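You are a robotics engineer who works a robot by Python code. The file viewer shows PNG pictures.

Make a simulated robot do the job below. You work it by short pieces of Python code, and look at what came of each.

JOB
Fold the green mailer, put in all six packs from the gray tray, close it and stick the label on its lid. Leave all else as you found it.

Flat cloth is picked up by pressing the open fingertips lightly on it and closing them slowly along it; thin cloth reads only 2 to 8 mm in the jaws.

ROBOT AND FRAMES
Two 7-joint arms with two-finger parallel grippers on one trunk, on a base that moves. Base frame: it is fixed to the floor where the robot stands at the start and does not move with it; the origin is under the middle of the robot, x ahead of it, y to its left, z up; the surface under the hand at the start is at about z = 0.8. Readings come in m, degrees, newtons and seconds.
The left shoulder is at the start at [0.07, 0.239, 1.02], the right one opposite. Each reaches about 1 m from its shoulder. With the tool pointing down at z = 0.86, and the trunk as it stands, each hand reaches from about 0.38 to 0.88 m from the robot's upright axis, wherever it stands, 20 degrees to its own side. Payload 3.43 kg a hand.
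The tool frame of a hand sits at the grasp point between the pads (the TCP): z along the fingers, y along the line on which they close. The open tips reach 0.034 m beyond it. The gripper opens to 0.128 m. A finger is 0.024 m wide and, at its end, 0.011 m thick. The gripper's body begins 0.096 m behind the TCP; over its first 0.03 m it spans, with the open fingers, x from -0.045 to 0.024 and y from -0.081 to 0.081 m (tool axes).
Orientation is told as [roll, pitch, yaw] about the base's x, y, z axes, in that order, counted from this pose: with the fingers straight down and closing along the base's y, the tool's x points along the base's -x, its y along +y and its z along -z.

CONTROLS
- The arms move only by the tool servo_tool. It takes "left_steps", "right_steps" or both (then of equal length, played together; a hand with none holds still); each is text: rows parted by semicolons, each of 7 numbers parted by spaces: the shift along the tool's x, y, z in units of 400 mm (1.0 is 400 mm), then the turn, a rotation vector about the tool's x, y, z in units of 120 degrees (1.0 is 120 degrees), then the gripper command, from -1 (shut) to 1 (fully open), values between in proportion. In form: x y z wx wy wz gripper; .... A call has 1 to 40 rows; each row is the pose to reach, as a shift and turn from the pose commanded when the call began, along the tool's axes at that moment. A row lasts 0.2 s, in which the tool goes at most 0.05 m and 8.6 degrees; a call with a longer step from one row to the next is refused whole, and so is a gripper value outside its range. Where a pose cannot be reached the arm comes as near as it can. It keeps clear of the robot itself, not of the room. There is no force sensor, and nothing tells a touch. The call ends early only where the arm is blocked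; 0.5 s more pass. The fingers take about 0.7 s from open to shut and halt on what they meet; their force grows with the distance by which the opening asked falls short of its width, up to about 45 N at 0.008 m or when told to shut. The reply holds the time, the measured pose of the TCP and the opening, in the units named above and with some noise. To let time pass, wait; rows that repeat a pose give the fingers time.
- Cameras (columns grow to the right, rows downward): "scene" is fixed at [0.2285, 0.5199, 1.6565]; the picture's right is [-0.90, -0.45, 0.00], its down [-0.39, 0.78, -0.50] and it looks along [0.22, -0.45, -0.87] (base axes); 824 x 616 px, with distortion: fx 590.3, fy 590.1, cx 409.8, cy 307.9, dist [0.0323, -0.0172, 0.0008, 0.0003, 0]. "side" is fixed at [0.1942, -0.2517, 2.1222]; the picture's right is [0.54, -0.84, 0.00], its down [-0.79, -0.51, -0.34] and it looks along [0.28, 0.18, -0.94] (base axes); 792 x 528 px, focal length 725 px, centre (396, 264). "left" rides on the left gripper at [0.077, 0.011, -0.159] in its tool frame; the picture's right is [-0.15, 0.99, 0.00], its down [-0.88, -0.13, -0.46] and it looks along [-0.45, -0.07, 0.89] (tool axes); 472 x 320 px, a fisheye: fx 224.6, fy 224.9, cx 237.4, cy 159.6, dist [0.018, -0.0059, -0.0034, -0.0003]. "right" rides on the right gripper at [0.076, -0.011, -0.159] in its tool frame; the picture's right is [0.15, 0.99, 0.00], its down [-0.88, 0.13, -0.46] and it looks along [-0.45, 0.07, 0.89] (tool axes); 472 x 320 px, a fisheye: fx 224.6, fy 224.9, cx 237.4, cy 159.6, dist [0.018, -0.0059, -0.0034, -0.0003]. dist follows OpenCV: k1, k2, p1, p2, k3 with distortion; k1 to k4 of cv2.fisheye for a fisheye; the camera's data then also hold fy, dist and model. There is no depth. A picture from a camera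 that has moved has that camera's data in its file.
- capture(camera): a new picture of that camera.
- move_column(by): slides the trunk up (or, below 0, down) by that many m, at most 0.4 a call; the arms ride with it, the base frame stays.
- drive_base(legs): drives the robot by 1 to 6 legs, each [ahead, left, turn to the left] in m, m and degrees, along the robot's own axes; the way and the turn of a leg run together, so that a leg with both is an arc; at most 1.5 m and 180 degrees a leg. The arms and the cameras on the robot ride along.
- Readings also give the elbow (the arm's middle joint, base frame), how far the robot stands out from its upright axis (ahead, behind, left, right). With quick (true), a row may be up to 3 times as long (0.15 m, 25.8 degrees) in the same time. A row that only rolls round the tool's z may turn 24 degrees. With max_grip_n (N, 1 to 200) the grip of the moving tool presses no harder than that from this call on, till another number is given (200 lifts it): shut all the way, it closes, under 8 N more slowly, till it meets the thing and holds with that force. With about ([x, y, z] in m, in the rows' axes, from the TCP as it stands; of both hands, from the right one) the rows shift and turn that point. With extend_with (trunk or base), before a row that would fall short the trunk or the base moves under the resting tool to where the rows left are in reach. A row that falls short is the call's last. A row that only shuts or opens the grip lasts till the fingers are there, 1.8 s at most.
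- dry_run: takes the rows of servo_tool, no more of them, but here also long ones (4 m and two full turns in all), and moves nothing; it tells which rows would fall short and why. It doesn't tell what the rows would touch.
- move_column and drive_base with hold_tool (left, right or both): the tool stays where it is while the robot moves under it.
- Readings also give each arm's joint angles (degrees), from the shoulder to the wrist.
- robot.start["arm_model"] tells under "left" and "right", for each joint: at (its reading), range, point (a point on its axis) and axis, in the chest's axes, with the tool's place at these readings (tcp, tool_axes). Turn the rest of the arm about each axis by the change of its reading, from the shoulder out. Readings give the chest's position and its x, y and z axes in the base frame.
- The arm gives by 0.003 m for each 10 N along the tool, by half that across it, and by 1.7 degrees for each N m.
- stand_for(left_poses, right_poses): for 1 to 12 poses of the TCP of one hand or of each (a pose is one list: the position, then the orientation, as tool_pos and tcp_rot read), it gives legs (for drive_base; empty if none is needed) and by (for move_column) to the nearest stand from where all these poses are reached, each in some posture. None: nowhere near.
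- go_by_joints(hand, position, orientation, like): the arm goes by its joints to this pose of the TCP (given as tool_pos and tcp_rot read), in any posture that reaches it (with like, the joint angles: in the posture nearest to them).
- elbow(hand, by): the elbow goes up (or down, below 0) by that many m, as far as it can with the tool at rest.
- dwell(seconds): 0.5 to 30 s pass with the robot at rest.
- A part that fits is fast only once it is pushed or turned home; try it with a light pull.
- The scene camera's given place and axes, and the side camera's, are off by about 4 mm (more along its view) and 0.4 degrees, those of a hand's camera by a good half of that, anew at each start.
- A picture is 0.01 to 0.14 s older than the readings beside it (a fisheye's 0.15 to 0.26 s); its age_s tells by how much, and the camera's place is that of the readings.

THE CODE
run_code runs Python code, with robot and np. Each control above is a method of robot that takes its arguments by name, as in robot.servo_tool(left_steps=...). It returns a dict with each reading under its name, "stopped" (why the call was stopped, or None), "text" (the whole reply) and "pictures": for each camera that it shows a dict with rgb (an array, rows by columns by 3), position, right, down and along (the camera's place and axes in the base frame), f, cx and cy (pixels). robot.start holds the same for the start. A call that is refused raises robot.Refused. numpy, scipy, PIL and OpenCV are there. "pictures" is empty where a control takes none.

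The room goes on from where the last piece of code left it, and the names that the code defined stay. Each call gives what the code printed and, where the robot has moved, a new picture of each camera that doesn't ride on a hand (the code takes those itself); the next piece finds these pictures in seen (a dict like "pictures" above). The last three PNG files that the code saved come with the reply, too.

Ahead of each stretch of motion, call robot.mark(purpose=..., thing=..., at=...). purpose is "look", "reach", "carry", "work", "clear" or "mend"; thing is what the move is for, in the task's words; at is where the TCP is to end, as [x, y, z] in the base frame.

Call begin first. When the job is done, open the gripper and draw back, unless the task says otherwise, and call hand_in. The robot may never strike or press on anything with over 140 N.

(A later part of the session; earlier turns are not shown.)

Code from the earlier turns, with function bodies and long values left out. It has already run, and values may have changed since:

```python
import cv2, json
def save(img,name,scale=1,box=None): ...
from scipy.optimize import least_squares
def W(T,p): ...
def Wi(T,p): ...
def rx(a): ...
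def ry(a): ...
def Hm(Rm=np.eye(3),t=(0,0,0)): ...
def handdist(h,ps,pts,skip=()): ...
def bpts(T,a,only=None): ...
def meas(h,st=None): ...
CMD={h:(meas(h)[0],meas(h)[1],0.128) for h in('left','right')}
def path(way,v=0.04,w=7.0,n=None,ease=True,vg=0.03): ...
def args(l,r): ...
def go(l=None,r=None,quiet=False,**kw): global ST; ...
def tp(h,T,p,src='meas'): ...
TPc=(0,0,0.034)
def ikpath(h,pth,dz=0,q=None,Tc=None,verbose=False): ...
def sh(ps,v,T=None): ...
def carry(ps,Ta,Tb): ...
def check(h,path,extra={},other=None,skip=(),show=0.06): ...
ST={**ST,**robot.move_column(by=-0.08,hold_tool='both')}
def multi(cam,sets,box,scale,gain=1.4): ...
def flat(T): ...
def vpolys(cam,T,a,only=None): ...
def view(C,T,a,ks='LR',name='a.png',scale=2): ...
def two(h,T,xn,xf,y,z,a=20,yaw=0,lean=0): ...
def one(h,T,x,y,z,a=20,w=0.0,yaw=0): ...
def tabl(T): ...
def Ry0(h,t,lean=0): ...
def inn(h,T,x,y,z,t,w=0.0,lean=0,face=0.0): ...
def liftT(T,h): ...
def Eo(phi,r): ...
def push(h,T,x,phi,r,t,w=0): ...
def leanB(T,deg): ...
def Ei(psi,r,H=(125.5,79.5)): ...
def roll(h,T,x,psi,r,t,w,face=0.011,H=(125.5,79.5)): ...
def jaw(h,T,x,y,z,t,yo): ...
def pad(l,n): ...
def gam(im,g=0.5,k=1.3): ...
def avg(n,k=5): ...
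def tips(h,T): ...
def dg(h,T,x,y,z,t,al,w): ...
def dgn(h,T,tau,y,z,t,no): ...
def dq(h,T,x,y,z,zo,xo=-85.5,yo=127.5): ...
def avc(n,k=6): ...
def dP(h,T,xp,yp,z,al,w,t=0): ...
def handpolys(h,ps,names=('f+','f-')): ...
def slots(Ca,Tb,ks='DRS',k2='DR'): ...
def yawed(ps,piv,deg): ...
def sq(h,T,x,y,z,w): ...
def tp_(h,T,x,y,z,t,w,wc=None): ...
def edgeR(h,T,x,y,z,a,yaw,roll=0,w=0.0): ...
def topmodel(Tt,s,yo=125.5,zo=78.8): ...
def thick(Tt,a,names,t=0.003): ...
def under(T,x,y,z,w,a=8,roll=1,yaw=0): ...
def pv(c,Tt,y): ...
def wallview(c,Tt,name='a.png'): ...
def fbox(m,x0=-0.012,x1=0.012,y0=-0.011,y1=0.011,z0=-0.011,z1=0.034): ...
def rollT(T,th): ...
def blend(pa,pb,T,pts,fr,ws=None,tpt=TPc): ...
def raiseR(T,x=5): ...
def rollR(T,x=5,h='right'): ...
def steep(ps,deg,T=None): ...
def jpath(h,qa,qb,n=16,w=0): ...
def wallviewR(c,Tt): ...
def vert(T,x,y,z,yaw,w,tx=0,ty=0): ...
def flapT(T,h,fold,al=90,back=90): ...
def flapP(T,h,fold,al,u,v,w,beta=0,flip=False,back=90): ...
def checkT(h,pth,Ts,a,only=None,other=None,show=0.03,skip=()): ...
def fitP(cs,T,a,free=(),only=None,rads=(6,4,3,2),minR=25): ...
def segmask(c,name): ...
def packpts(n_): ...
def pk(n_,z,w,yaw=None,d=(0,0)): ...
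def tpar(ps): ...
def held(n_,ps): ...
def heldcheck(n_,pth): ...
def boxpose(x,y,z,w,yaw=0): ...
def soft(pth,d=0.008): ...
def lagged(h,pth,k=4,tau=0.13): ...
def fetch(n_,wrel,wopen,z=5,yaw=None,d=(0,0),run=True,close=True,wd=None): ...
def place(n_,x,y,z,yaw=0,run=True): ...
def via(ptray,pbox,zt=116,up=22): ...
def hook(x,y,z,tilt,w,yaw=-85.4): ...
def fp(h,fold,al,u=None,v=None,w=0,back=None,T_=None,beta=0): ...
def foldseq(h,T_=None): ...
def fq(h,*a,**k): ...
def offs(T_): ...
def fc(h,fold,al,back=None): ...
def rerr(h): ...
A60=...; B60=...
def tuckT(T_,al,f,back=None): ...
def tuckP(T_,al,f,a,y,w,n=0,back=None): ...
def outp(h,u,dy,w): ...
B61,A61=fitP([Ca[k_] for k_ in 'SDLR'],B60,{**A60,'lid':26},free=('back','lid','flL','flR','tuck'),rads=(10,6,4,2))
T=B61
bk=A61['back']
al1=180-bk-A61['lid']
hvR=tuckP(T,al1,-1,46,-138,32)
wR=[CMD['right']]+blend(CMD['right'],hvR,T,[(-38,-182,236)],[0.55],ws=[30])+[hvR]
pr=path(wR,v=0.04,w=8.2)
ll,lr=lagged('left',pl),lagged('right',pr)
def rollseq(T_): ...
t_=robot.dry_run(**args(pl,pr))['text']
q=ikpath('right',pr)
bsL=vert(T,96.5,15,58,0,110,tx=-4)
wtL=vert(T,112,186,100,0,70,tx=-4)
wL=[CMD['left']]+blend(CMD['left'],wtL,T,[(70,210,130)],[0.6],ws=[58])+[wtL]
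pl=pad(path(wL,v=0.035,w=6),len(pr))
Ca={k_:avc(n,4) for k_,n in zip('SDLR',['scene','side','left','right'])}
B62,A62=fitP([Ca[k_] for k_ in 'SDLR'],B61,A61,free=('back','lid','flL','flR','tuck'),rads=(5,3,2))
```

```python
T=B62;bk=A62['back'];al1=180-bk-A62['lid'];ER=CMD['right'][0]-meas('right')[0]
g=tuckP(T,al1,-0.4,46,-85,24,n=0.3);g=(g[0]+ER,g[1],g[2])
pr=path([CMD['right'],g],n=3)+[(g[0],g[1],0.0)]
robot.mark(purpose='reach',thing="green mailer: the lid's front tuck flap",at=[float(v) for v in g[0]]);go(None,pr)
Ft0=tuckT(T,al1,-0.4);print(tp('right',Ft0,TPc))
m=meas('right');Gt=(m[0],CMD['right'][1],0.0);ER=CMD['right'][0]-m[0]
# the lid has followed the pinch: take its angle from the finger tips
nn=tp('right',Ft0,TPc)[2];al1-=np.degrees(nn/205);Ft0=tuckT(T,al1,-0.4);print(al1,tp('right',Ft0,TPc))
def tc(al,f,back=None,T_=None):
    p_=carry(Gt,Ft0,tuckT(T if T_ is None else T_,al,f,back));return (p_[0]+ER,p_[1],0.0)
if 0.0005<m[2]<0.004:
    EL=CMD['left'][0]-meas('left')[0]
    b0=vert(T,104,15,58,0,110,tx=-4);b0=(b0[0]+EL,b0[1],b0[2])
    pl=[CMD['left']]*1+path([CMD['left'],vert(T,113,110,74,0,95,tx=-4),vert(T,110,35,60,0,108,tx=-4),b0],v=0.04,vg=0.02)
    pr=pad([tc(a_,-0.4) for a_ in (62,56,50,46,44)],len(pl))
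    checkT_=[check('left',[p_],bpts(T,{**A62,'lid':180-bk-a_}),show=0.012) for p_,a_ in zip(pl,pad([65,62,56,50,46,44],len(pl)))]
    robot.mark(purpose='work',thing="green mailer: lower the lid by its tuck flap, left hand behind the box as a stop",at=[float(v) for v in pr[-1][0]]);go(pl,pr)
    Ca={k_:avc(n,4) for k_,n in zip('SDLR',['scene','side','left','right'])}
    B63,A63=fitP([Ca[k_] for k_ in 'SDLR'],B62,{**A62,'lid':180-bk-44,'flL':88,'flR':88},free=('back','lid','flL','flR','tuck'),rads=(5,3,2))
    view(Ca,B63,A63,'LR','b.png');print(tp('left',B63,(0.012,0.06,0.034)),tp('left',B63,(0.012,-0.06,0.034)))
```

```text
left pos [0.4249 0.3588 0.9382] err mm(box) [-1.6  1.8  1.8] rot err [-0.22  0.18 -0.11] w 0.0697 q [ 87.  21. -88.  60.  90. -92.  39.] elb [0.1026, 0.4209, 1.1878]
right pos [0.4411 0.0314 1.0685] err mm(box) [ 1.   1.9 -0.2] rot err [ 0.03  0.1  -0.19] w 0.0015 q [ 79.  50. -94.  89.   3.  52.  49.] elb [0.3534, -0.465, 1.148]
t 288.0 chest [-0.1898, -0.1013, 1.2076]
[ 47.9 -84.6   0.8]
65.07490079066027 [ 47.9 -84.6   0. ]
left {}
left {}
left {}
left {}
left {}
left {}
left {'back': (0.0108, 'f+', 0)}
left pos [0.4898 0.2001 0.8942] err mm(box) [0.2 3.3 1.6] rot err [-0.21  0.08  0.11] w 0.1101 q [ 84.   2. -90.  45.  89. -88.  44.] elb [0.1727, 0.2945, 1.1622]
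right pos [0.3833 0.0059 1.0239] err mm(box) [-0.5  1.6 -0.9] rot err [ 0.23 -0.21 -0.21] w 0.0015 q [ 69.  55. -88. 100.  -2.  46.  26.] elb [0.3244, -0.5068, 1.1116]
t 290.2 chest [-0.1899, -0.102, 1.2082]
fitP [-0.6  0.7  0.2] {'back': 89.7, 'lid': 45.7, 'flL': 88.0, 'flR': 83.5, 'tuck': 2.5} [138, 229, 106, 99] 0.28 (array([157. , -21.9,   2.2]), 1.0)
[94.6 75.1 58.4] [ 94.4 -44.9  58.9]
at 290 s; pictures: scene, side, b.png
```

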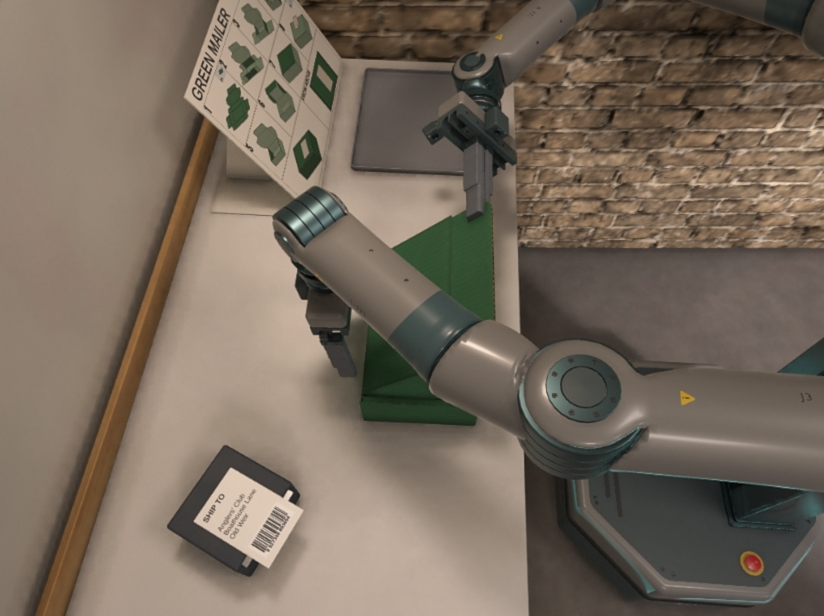

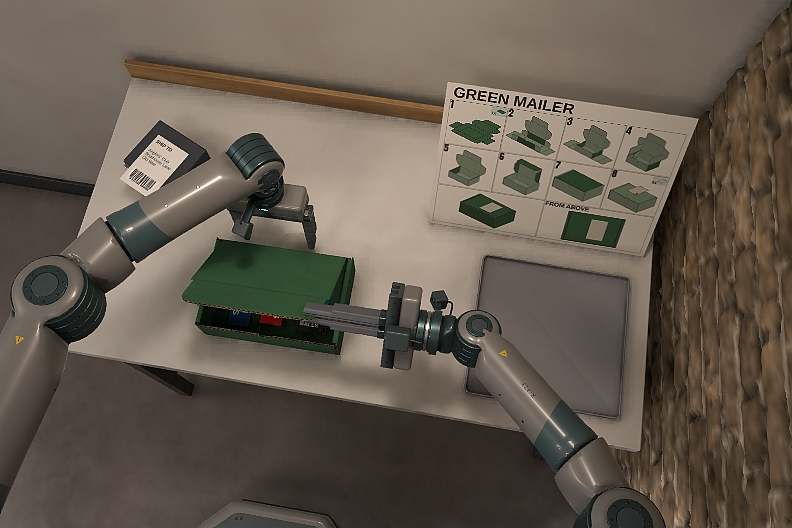

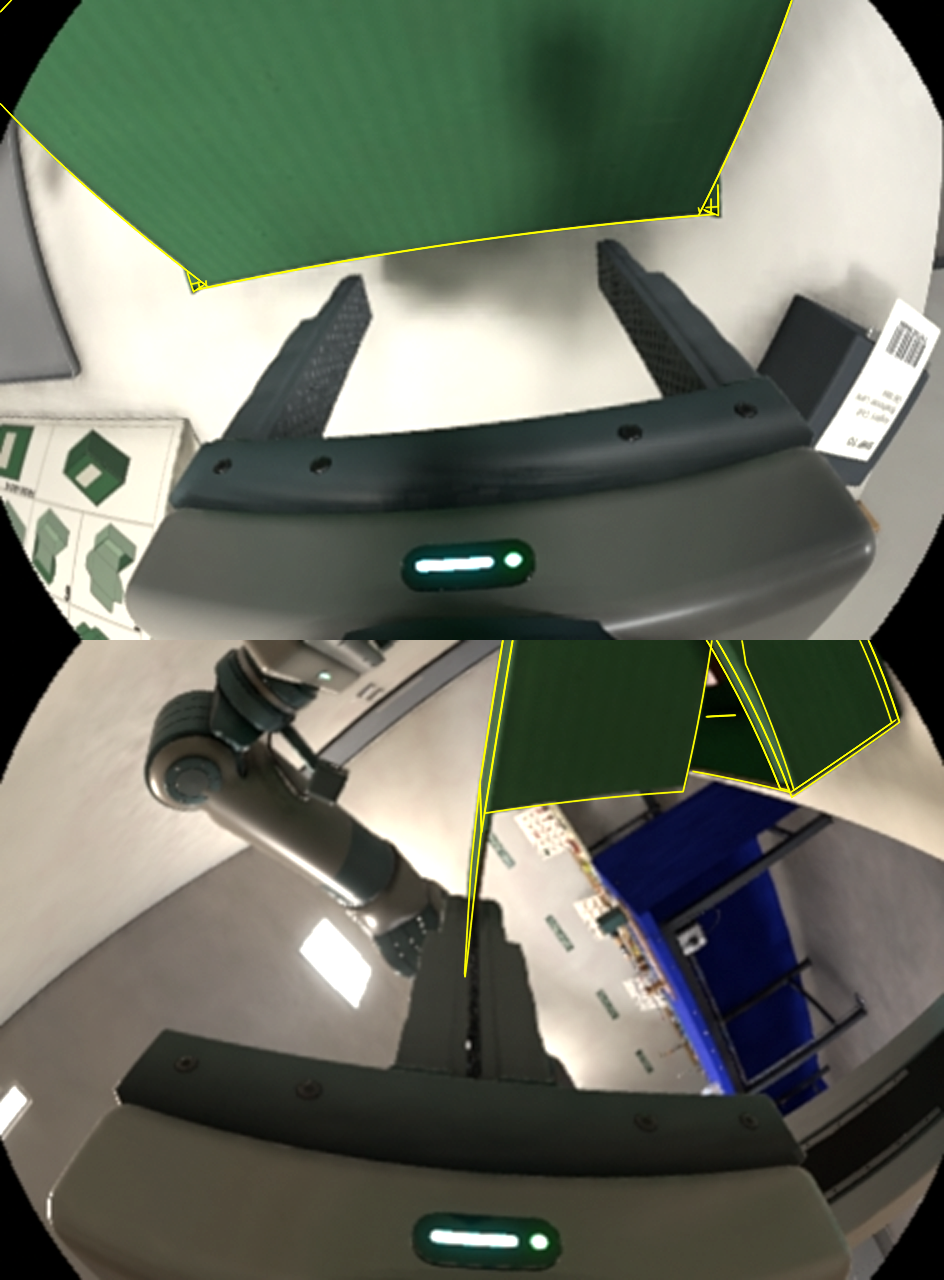

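```python
Dh=avc('side',8);Sh=avc('scene',6)
A63.update(flL=88.5,flR=88.5,tuck=0)
save(np.hstack([cv2.resize(gam(Dh['rgb'],0.55,1.3)[240:365,290:370],None,fx=7,fy=7,interpolation=cv2.INTER_CUBIC),multi(Dh,[vpolys(Dh,B63,A63)],(290,240,370,365),7,2.2),cv2.resize(gam(Ca['R']['rgb'],0.55,1.3)[0:125,330:430],None,fx=7,fy=7,interpolation=cv2.INTER_CUBIC)]),'a.png')
save(gam(Sh['rgb'],0.55,1.3),'b.png',7,(350,340,490,435))
```

```text
at 290 s; pictures: a.png, b.png
```

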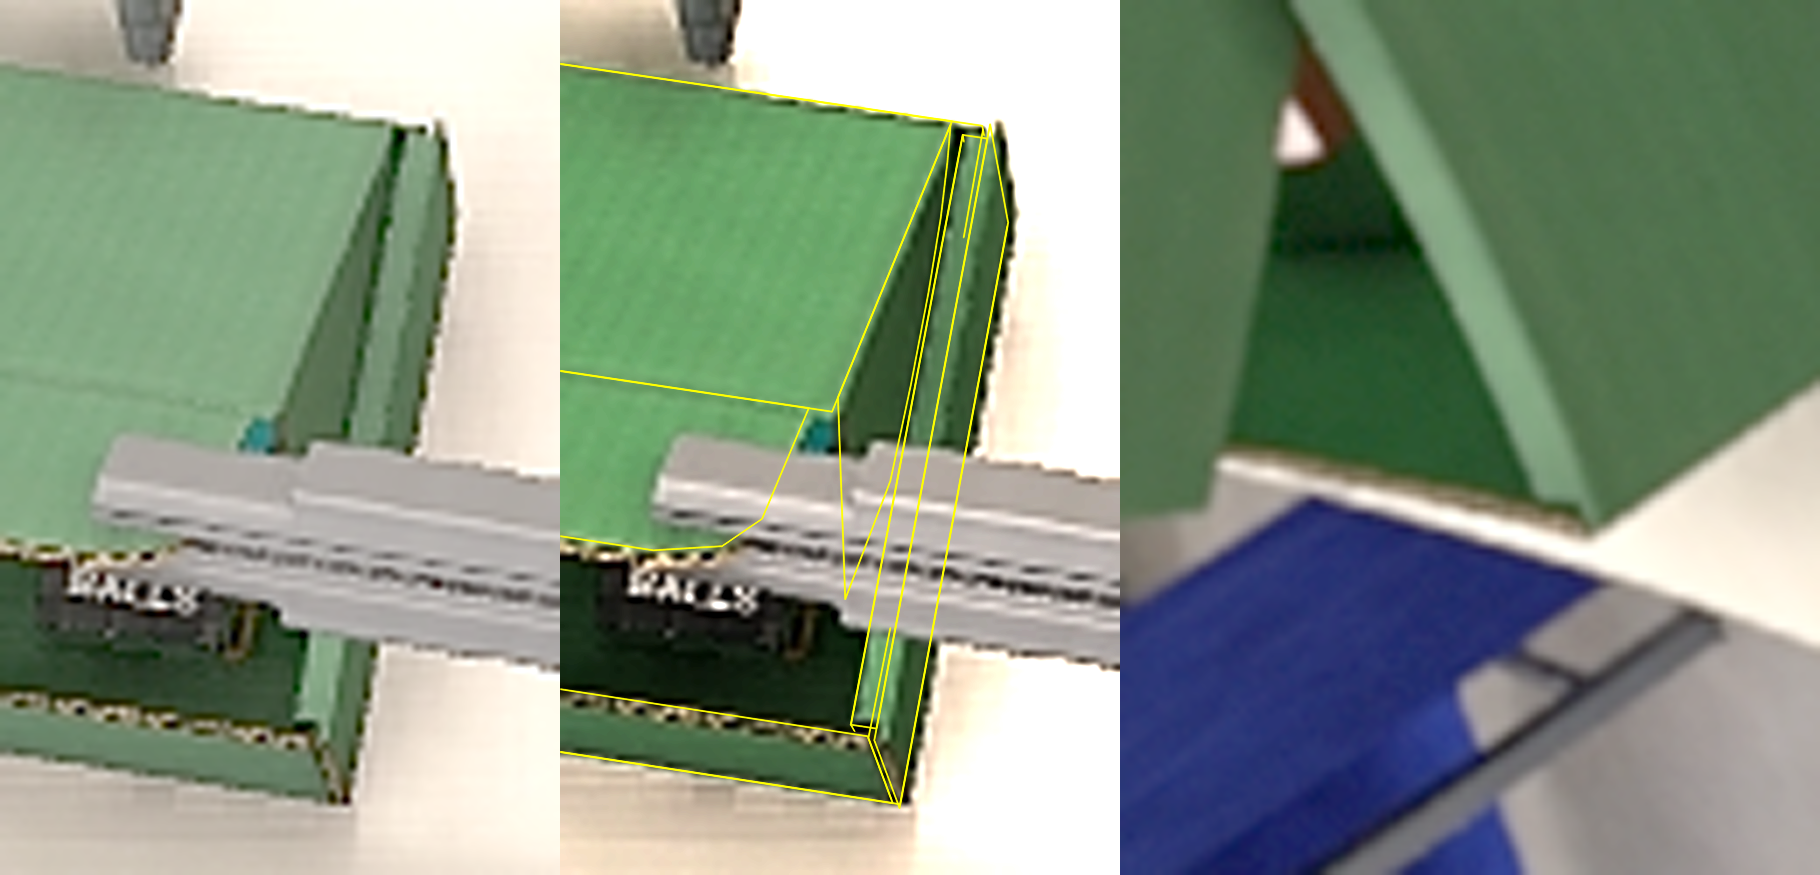

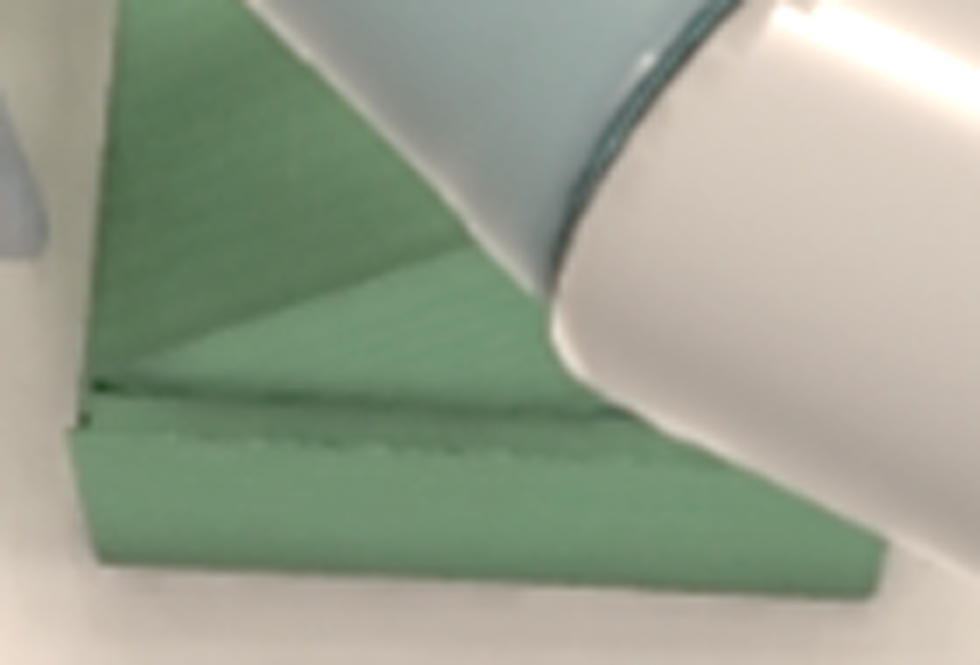

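```python
cl=CMD['left'];b1=sh(cl,(-0.0103,0,0),B63)
m=meas('right');ER=CMD['right'][0]-m[0];Ft0=tuckT(T,44.2,-0.4);print(tp('right',Ft0,TPc));nn=tp('right',Ft0,TPc)[2]
Gt=(m[0],CMD['right'][1],0.0);alc=44.2-np.degrees(nn/207);Ft0=tuckT(T,alc,-0.4);print(alc,tp('right',Ft0,TPc))
ff=[3,9,15,22,29,36,43,50,57,64,70,75];aa=np.interp(ff,[0,20,45,65,75],[alc,alc,42.5,39.5,38])
pr=[CMD['right']]+[tc(a_,f) for a_,f in zip(aa,ff)];pl=pad([b1],len(pr))
print(robot.dry_run(**args(pl,pr))['text']);check('right',pr,bpts(T,A63,only=['front','oR','sR']),other=pl,show=0.05)
robot.mark(purpose='work',thing="green mailer: fold the lid's front tuck flap down",at=[float(v) for v in pr[-1][0]]);go(pl,pr)
Ca={k_:avc(n,4) for k_,n in zip('SDLR',['scene','side','left','right'])}
B64,A64=fitP([Ca[k_] for k_ in 'SDLR'],B63,{**A63,'lid':180-bk-38,'tuck':75},free=('front','back','lid','tuck'),rads=(6,4,2))
view(Ca,B64,A64,'LR','b.png');print(tp('left',B64,(0.012,0.06,0.034)),tp('left',B64,(0.012,-0.06,0.034)))
print(tp('right',tuckT(B64,180-A64['back']-A64['lid'],A64['tuck'],A64['back']),TPc))
```

```text
[ 48.4 -84.7   2.3]
43.56338022763242 [ 48.5 -84.7  -0. ]
every row is in reach
right {'front': (0.0497, 'f+u', 12), 'oR': (0.0479, 'f+u', 12), 'sR': (0.0479, 'f+u', 12)}
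left pos [0.4829 0.1947 0.8929] err mm(box) [2.2 1.3 0.3] rot err [-0.18 -0.22  0.21] w 0.1101 q [ 84.   3. -90.  50.  89. -88.  47.] elb [0.1686, 0.3018, 1.1639]
right pos [ 0.371  -0.0009  0.95  ] err mm(box) [-0.7  0.3 -0.3] rot err [ 0.26 -0.24  0.18] w 0.0015 q [ 47.  52. -67.  95. -18.  51. -49.] elb [0.2922, -0.4964, 1.0234]
t 293.6 chest [-0.1894, -0.1023, 1.2093]
fitP [ 1.6 -1.6 -0. ] {'front': 89.8, 'back': 89.4, 'lid': 52.1, 'tuck': 72.0} [126, 215, 106, 162] 0.28 (array([158.6, -23.5,   2.2]), 1.0)
[84.5 74.5 57.1] [ 84.5 -45.5  57.5]
[ 50.5 -84.8   1.8]
at 294 s; pictures: scene, side, b.png
```

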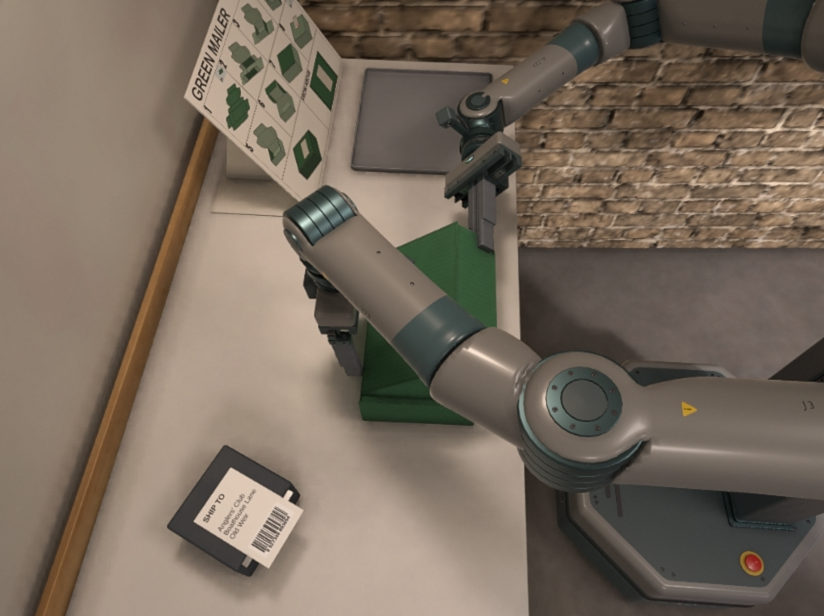

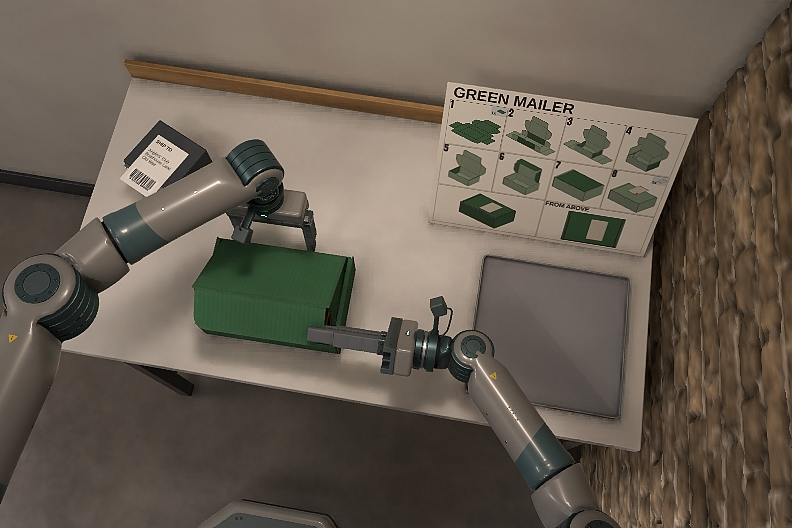

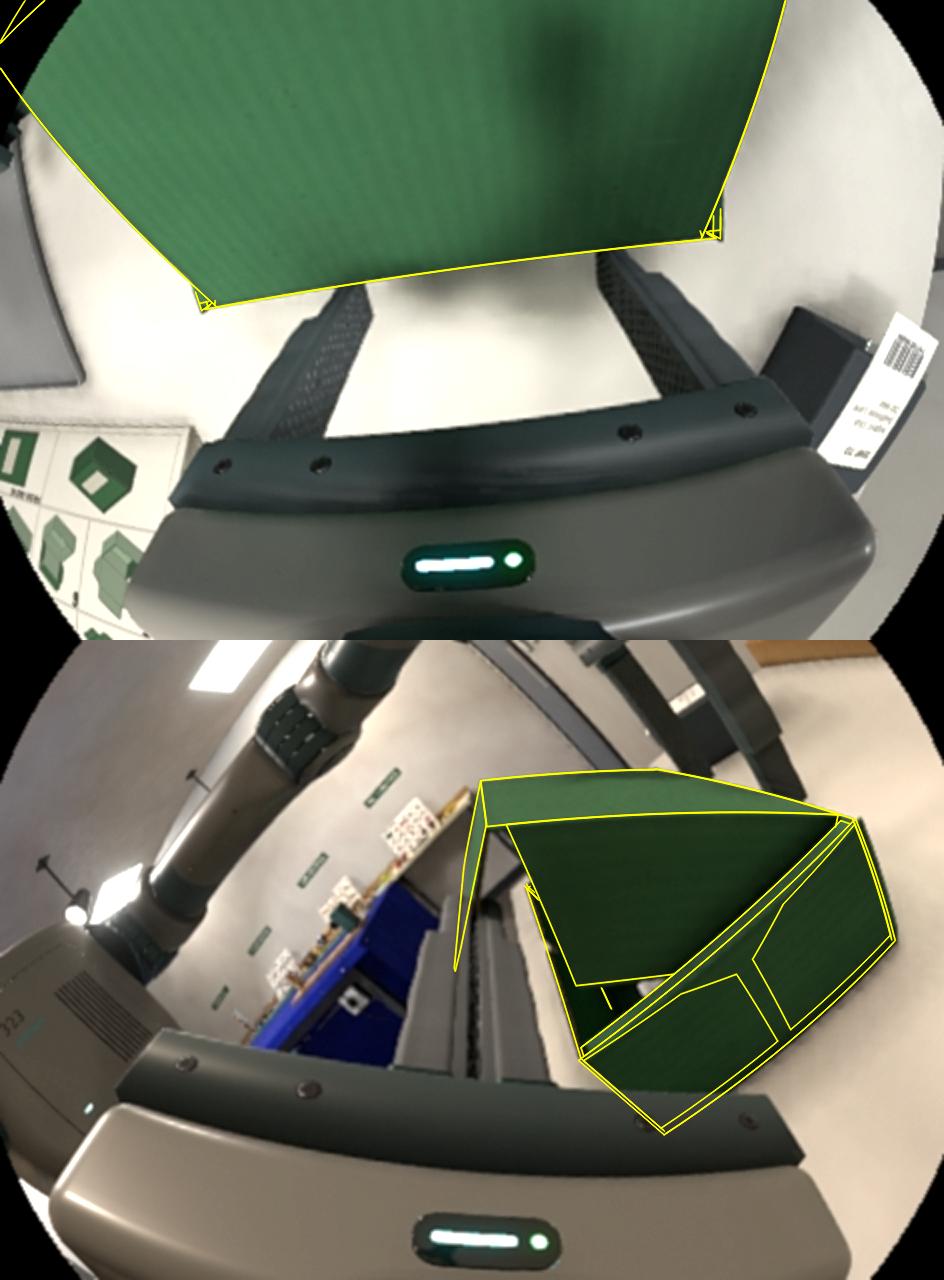

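```python
T=B64;bk=89.4;m=meas('right');ER=CMD['right'][0]-m[0]
dirv=T[:3,:3].T@(-m[1][:,0]);dabs=np.degrees(np.arctan2(-dirv[2],-dirv[0]));print('tuck below level',dabs)
s=least_squares(lambda x:[tp('right',tuckT(T,x[0],x[0]+dabs),TPc)[2]+1e-3*x[0]*0,0],[38.],diff_step=0.02);alc=s.x[0];fc_=alc+dabs;pt=tp('right',tuckT(T,alc,fc_),TPc);print(alc,fc_,pt)
Rp=CMD['right'][1];ac,yc=pt[0]-12,pt[1]
def pushP(al,f,psi,w,extra=0,T_=None):
    R_=Rp@rx(-psi);Ft=tuckT(T if T_ is None else T_,al,f);P_=W(Ft,np.array([ac,yc,-1.4+extra])/1000)
    return (P_-R_@np.array([0.012,-w/2000,0.034])+ER,R_,w/1000)
st2=[pushP(alc,fc_,0,10),pushP(alc,fc_,0,10)]+[pushP(alc,fc_+psi*0.06,psi,25*np.sin(np.radians(psi))+9,extra=psi/60) for psi in (6,13,21,29,37,44,49)]+[pushP(alc,fc_+3.5,50,48,0.8),pushP(alc-0.5,fc_+6,50,68,0.8)]
sch=[(37,86),(35.5,93),(33.5,100),(31,105.5),(28,108.5),(25,109),(22,108),(19.5,106.5)]
st3=[pushP(a_,f,50,68,0.8) for a_,f in sch]
AF=[(alc,fc_)]*2+[(alc,fc_+p_*0.06) for p_ in (6,13,21,29,37,44,49)]+[(alc,fc_+3.5),(alc-.5,fc_+6)]+sch
for ps,(a_,f) in zip(st2+st3,AF):
    Aa={**A64,'back':bk,'lid':180-bk-a_,'tuck':f,'flL':88,'flR':88};pz=(ps[0]-ER,ps[1],ps[2]);bp=bpts(T,Aa)
    d={k:handdist('right',pz,bp[k])[0] for k in('flR','front','oR','sR','lid')};d['tuck_in']=handdist('right',pz,bp['tuck'],('f-','f-u'))[0]
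    tipx=Wi(T,W(tuckT(T,a_,f),np.array([0.072,0,-0.0014])))*1000
    print(round(a_,1),round(f,1),{k:round(v*1000) for k,v in d.items()},'tuck tip',np.round(tipx[[0,2]],1))
check('right',st2+st3,other=[CMD['left']],show=0.1)
print(robot.dry_run(**args(None,st2+st3))['text']);ikpath('right',st2+st3)
```

```text
tuck below level 36.60019770846559
39.678079999999994 76.2782777084656 [ 53.9 -84.8   0. ]
39.7 76.3 {'flR': 12, 'front': 43, 'oR': 41, 'sR': 41, 'lid': 42, 'tuck_in': 9} tuck tip [-98.2 138. ]
39.7 76.3 {'flR': 12, 'front': 43, 'oR': 41, 'sR': 41, 'lid': 42, 'tuck_in': 9} tuck tip [-98.2 138. ]
39.7 76.6 {'flR': 14, 'front': 45, 'oR': 43, 'sR': 43, 'lid': 42, 'tuck_in': 8} tuck tip [-97.9 137.6]
39.7 77.1 {'flR': 13, 'front': 43, 'oR': 46, 'sR': 46, 'lid': 42, 'tuck_in': 8} tuck tip [-97.6 137.2]
39.7 77.5 {'flR': 13, 'front': 41, 'oR': 47, 'sR': 45, 'lid': 42, 'tuck_in': 8} tuck tip [-97.3 136.7]
39.7 78.0 {'flR': 12, 'front': 40, 'oR': 45, 'sR': 42, 'lid': 42, 'tuck_in': 8} tuck tip [-96.9 136.2]
39.7 78.5 {'flR': 10, 'front': 40, 'oR': 43, 'sR': 40, 'lid': 42, 'tuck_in': 8} tuck tip [-96.5 135.8]
39.7 78.9 {'flR': 8, 'front': 40, 'oR': 41, 'sR': 39, 'lid': 42, 'tuck_in': 8} tuck tip [-96.2 135.4]
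39.7 79.2 {'flR': 7, 'front': 41, 'oR': 41, 'sR': 40, 'lid': 42, 'tuck_in': 8} tuck tip [-96.  135.1]
39.7 79.8 {'flR': 5, 'front': 34, 'oR': 29, 'sR': 29, 'lid': 42, 'tuck_in': 28} tuck tip [-95.5 134.5]
39.2 82.3 {'flR': 19, 'front': 31, 'oR': 24, 'sR': 24, 'lid': 42, 'tuck_in': 48} tuck tip [-94.  130.6]
37 86 {'flR': 19, 'front': 26, 'oR': 18, 'sR': 18, 'lid': 41, 'tuck_in': 47} tuck tip [-92.4 120.6]
35.5 93 {'flR': 19, 'front': 24, 'oR': 13, 'sR': 13, 'lid': 40, 'tuck_in': 46} tuck tip [-86.5 110.7]
33.5 100 {'flR': 19, 'front': 25, 'oR': 11, 'sR': 11, 'lid': 37, 'tuck_in': 45} tuck tip [-79.8 100.6]
31 105.5 {'flR': 19, 'front': 26, 'oR': 11, 'sR': 12, 'lid': 34, 'tuck_in': 44} tuck tip [-74.1  91.2]
28 108.5 {'flR': 19, 'front': 20, 'oR': 11, 'sR': 12, 'lid': 31, 'tuck_in': 43} tuck tip [-70.8  82.2]
25 109 {'flR': 19, 'front': 12, 'oR': 12, 'sR': 16, 'lid': 29, 'tuck_in': 42} tuck tip [-70.2  74. ]
22 108 {'flR': 19, 'front': 7, 'oR': 12, 'sR': 21, 'lid': 28, 'tuck_in': 42} tuck tip [-71.   66.1]
19.5 106.5 {'flR': 19, 'front': 3, 'oR': 11, 'sR': 26, 'lid': 28, 'tuck_in': 41} tuck tip [-72.2  59.5]
right {'table': (0.037, '', 18), 'tray': (0.0609, 'wrist', 0)}
every row is in reach
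right dz 0 err 0.0 margins [ 91.  74.  44.  14.  33.  64. 105.] elbow zmin 1.019 last q [  64.   58.  -88.  124. -131.   31.   64.]
at 294 s; pictures: scene, side
```

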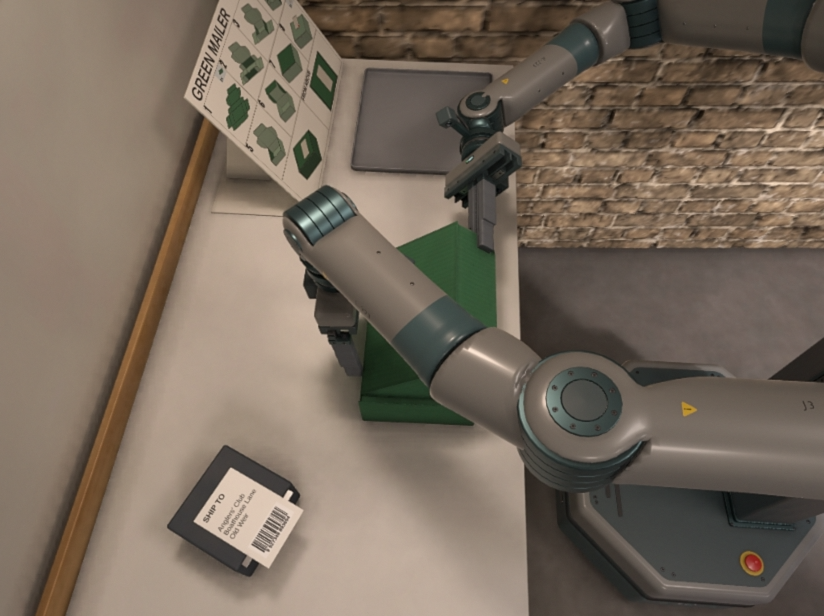

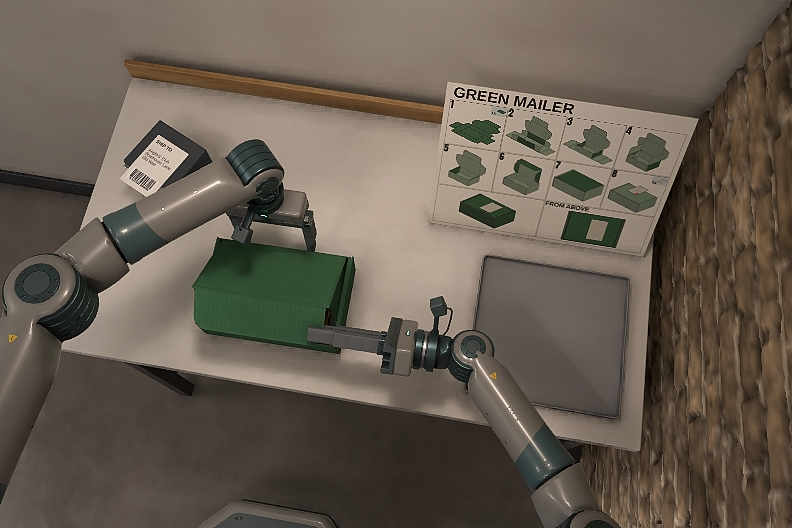

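```python
tipw=m[0]+m[1]@np.array(TPc)
def res(x): p_=Wi(tuckT(B64@Hm(np.eye(3),(x[1]/1000,0,0)),x[0],x[0]+dabs),tipw)*1000;return [p_[0]-48.5,p_[2]]
s=least_squares(res,[38.,0]);alc=s.x[0];fc_=alc+dabs;T=B64@Hm(np.eye(3),(s.x[1]/1000,0,0));print(s.x,fc_)
ac,yc=36.5,-84.8
st2=[pushP(alc,fc_,0,10),pushP(alc,fc_,0,10)]+[pushP(alc,fc_+psi*0.06,psi,25*np.sin(np.radians(psi))+9,extra=psi/60) for psi in (6,13,21,29,37,44,49)]+[pushP(alc,fc_+3.5,50,48,0.8),pushP(alc-0.3,fc_+6,50,68,0.8)]
cl=CMD['left'];lm=[sh(cl,(0.002,-0.012,0),T),sh(cl,(0.002,-0.036,0),T),sh(cl,(-0.0005,-0.045,0),T)]
pr=[CMD['right']]*2+st2;pl=pad(lm,len(pr))
t_=robot.dry_run(**args(pl,pr))['text'];print(t_);check('right',pr,other=pl,show=0.05)
if t_.startswith('every'):
    robot.mark(purpose='work',thing="green mailer: shift the grip on the tuck flap to a fingertip push",at=[float(v) for v in pr[-1][0]]);go(pl,pr)
    Ca={k_:avc(n,4) for k_,n in zip('SDLR',['scene','side','left','right'])}
    B65,A65=fitP([Ca[k_] for k_ in 'SDLR'],B64,{**A64,'lid':180-bk-alc,'tuck':fc_+6},free=('front','back','lid','tuck'),rads=(8,4,2))
    view(Ca,B65,A65,'LR','b.png');print(tp('left',B65,(0.012,0.06,0.034)),tp('left',B65,(0.012,-0.06,0.034)))
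    print(tp('right',tuckT(B65,180-A65['back']-A65['lid'],A65['tuck'],A65['back']),(0.012,-0.034,0.034)))
```

```text
[38.1713 -1.7226] 74.77147888808116
every row is in reach
right {}
left pos [0.4995 0.1521 0.8932] err mm(box) [0.6 0.5 0.6] rot err [-0.29 -0.12  0.42] w 0.1101 q [ 84.  -4. -90.  42.  88. -88.  46.] elb [0.1893, 0.2568, 1.161]
right pos [ 0.3755 -0.013   0.9507] err mm(box) [-0.5  1.3  0.1] rot err [0.16 0.05 0.02] w 0.0684 q [ 116.   46. -147.  128.  -10.  -17.  -34.] elb [0.3475, -0.4502, 1.32]
t 297.6 chest [-0.1895, -0.1009, 1.2069]
fitP [-4.3 -0.8  2.7] {'front': 88.1, 'back': 90.4, 'lid': 55.9, 'tuck': 69.6} [128, 166, 111, 142] 0.5 (array([154.4, -24.4,   2.2]), 3.7)
[87.7 25.5 57.3] [ 82.5 -94.4  57.9]
[ 24.9 -79.8   0.1]
at 298 s; pictures: scene, side, b.png
```

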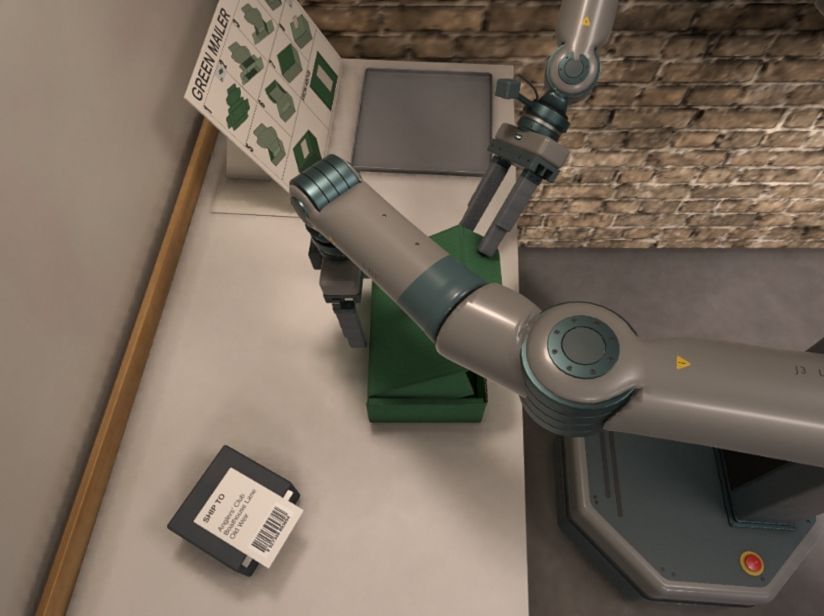

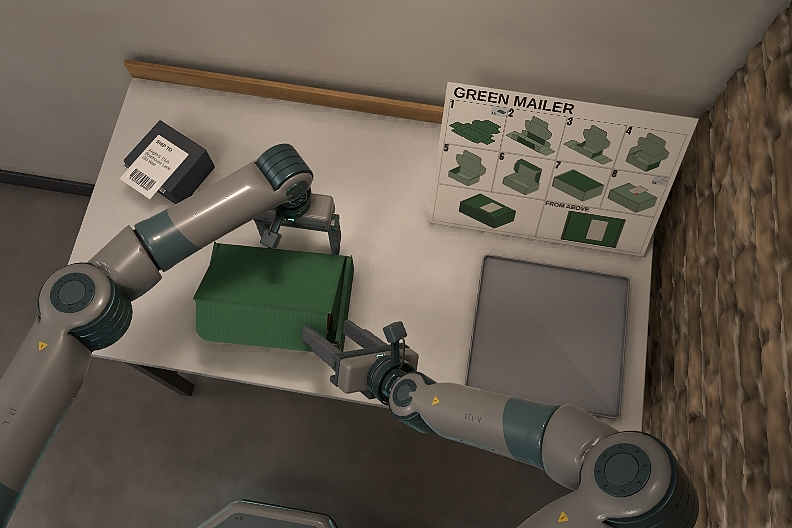

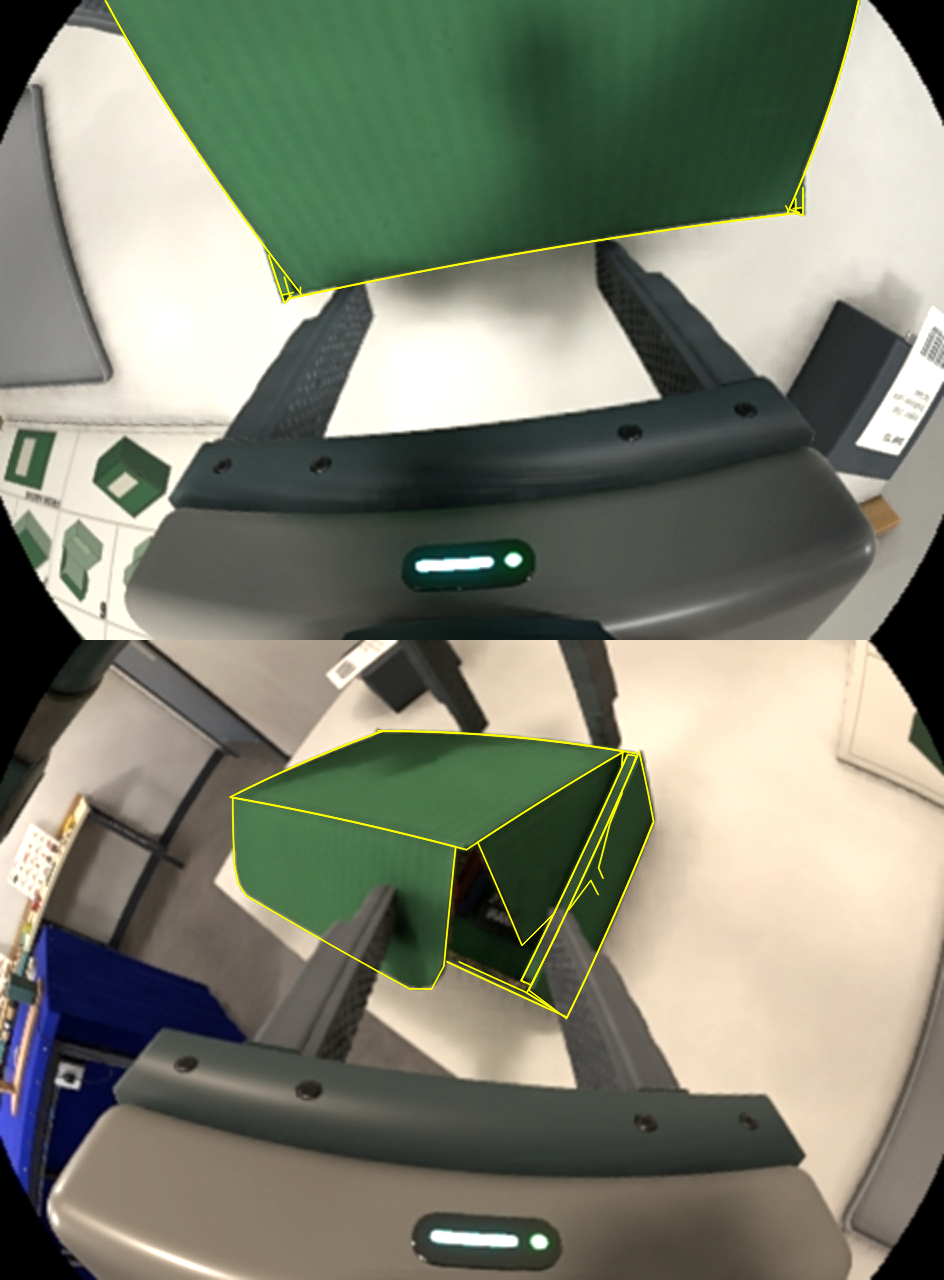

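```python
Bq,Aq=fitP([Ca['R']],B65,A65,free=('front','back','lid','tuck'),rads=(4,2))
def state(B_,A_): 
    al=180-A_['back']-A_['lid'];Ft=tuckT(B_,al,A_['tuck'],A_['back']);w=ST['right_grip_width']/2
    print('alpha %.1f f %.1f'%(al,A_['tuck']),'upper',tp('right',Ft,(0.012,-w,0.034)),'lower',tp('right',Ft,(-0.012,-w,0.034)),'tuck tip',np.round(Wi(B_,W(Ft,np.array([0.072,0,-0.0014])))*1000,1));return al
state(B65,A65);state(Bq,Aq)
T=B65;bk=A65['back'];m=meas('right');ER=CMD['right'][0]-m[0];Rq=CMD['right'][1]
al_=180-bk-A65['lid'];f_=A65['tuck'];low=tp('right',tuckT(T,al_,f_),(-0.012,-0.034,0.034))
def pushQ(al,f,lead=4,w=68):
    R_=T[:3,:3]@ry(-((f-al)-(f_-al_)+lead))@T[:3,:3].T@Rq;P_=W(tuckT(T,al,f),low/1000)
    return (P_-R_@np.array([-0.012,-w/2000,0.034])+ER,R_,w/1000)
sch=[(34,73,1),(34.5,79,3),(35,86,4),(34.5,92.5,4),(33.5,99,4),(32,104,4),(30.5,108,3)];sch2=[(27.5,110,1),(24.5,110,0),(21.5,109,0),(19.5,107.5,0)]
st3=[pushQ(*s_) for s_ in sch+sch2]
for ps,(a_,f,_) in zip(st3,sch+sch2):
    Aa={**A65,'lid':180-bk-a_,'tuck':f};pz=(ps[0]-ER,ps[1],ps[2]);bp=bpts(T,Aa)
    d={k:handdist('right',pz,bp[k])[0] for k in('flR','front','oR','sR','lid')};Ft=tuckT(T,a_,f)
    print(a_,f,{k:round(v*1000) for k,v in d.items()},'upper',np.round(Wi(Ft,pz[0]+pz[1]@np.array([0.012,-0.034,0.034]))*1000,1),'tip',np.round(Wi(T,W(Ft,np.array([0.072,0,-0.0014])))*1000,1)[[0,2]])
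check('right',st3,other=[CMD['left']],show=0.1)
print(robot.dry_run(**args(None,st3))['text']);ikpath('right',st3)
```

```text
fitP [ 2.4 -1.   0.2] {'front': 86.5, 'back': 91.8, 'lid': 54.3, 'tuck': 69.7} [152] 0.18 (array([156.9, -25.2,   2.2]), 4.0)
alpha 33.8 f 69.6 upper [ 24.9 -79.6  -0.1] lower [ 48.9 -78.6   0.2] tuck tip [-109.9    0.   125.7]
alpha 33.9 f 69.7 upper [ 25.8 -78.3  -0.4] lower [ 49.8 -77.2  -0.2] tuck tip [-111.7    0.   125.9]
34 73 {'flR': 15, 'front': 34, 'oR': 23, 'sR': 23, 'lid': 25} upper [ 24.9 -79.8  -0.4] tip [-107.1  123. ]
34.5 79 {'flR': 15, 'front': 40, 'oR': 25, 'sR': 25, 'lid': 26} upper [ 25.  -79.8  -1.2] tip [-101.9  118.9]
35 86 {'flR': 15, 'front': 47, 'oR': 26, 'sR': 26, 'lid': 26} upper [ 25.  -79.8  -1.6] tip [-95.1 114.4]
34.5 92.5 {'flR': 16, 'front': 50, 'oR': 27, 'sR': 26, 'lid': 26} upper [ 25.  -79.8  -1.6] tip [-88.9 108. ]
33.5 99 {'flR': 16, 'front': 45, 'oR': 26, 'sR': 26, 'lid': 25} upper [ 25.  -79.8  -1.6] tip [-82.2 101.1]
32 104 {'flR': 16, 'front': 40, 'oR': 26, 'sR': 25, 'lid': 22} upper [ 25.  -79.8  -1.6] tip [-76.9  94.5]
30.5 108 {'flR': 16, 'front': 35, 'oR': 24, 'sR': 24, 'lid': 21} upper [ 25.  -79.8  -1.2] tip [-72.4  89. ]
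27.5 110 {'flR': 16, 'front': 26, 'oR': 18, 'sR': 18, 'lid': 21} upper [ 24.9 -79.8  -0.4] tip [-70.3  80.5]
24.5 110 {'flR': 16, 'front': 18, 'oR': 13, 'sR': 13, 'lid': 21} upper [ 24.9 -79.8   0.1] tip [-70.2  72.6]
21.5 109 {'flR': 16, 'front': 10, 'oR': 8, 'sR': 8, 'lid': 21} upper [ 24.9 -79.8   0.1] tip [-71.   64.7]
19.5 107.5 {'flR': 16, 'front': 4, 'oR': 7, 'sR': 7, 'lid': 22} upper [ 24.9 -79.8   0.1] tip [-72.3  59.5]
right {'table': (0.0413, '', 10), 'tray': (0.0722, 'body', 10)}
every row is in reach
right dz 0 err 0.0 margins [ 57.  70.   2.  14.  93.  58. 131.] elbow zmin 1.118 last q [  77.   49. -133.  119.  -71.  -57.  -39.]
at 298 s; pictures: scene, side
```

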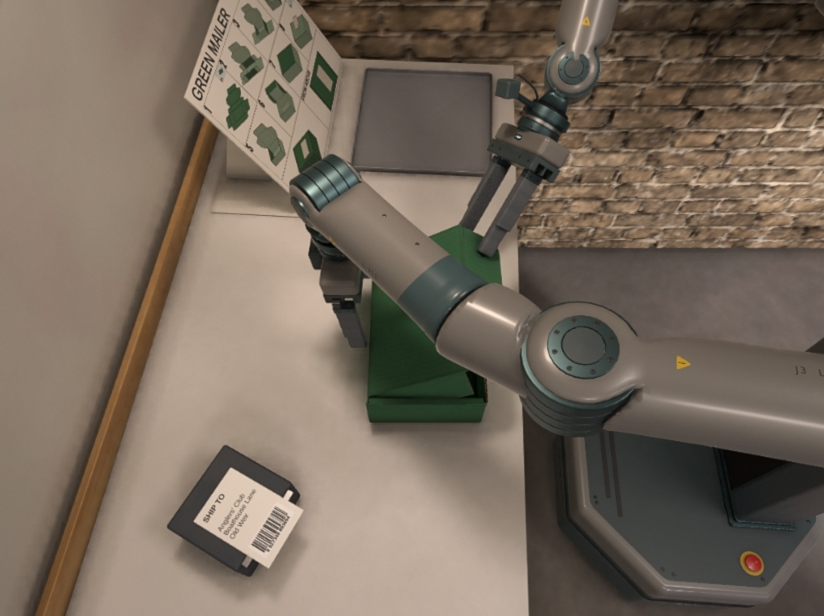

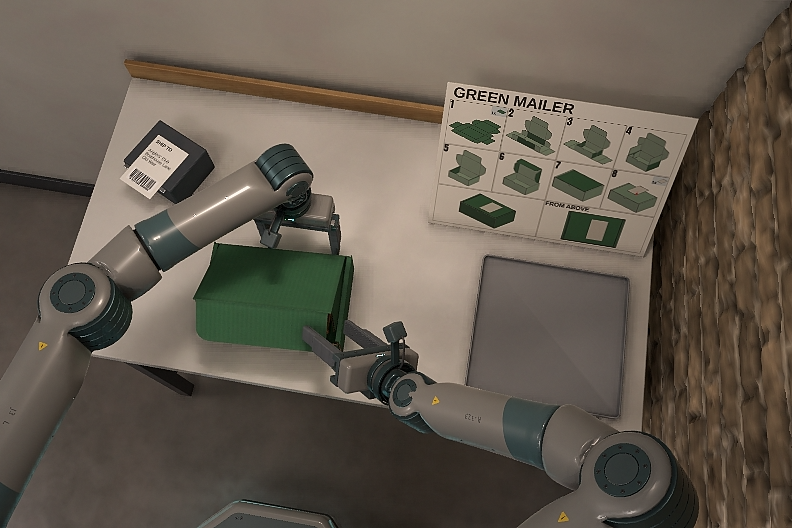

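```python
import inspect
print(sch,sch2)
print(A65,bk)
Ca={k:avc(n,4) for k,n in zip('SDLR',['scene','side','left','right'])}
save(Ca['S']['rgb'],'s.png',2)
save(Ca['D']['rgb'],'d.png',2)
multi_ok=True
```

```text
[(34, 73, 1), (34.5, 79, 3), (35, 86, 4), (34.5, 92.5, 4), (33.5, 99, 4), (32, 104, 4), (30.5, 108, 3)] [(27.5, 110, 1), (24.5, 110, 0), (21.5, 109, 0), (19.5, 107.5, 0)]
{'front': np.float64(88.14251385304613), 'back': np.float64(90.3588587557581), 'feL': 90, 'feR': 90, 'beR': 90, 'beL': np.float64(86.71665804848351), 'oL': 90, 'sL': 90, 'iL': 90, 'oR': 90, 'lid': np.float64(55.8707777033284), 'sR': 90, 'iR': 90, 'flL': 88.5, 'flR': 88.5, 'tuck': np.float64(69.56188663013161)} 90.3588587557581
at 298 s; pictures: s.png, d.png
```

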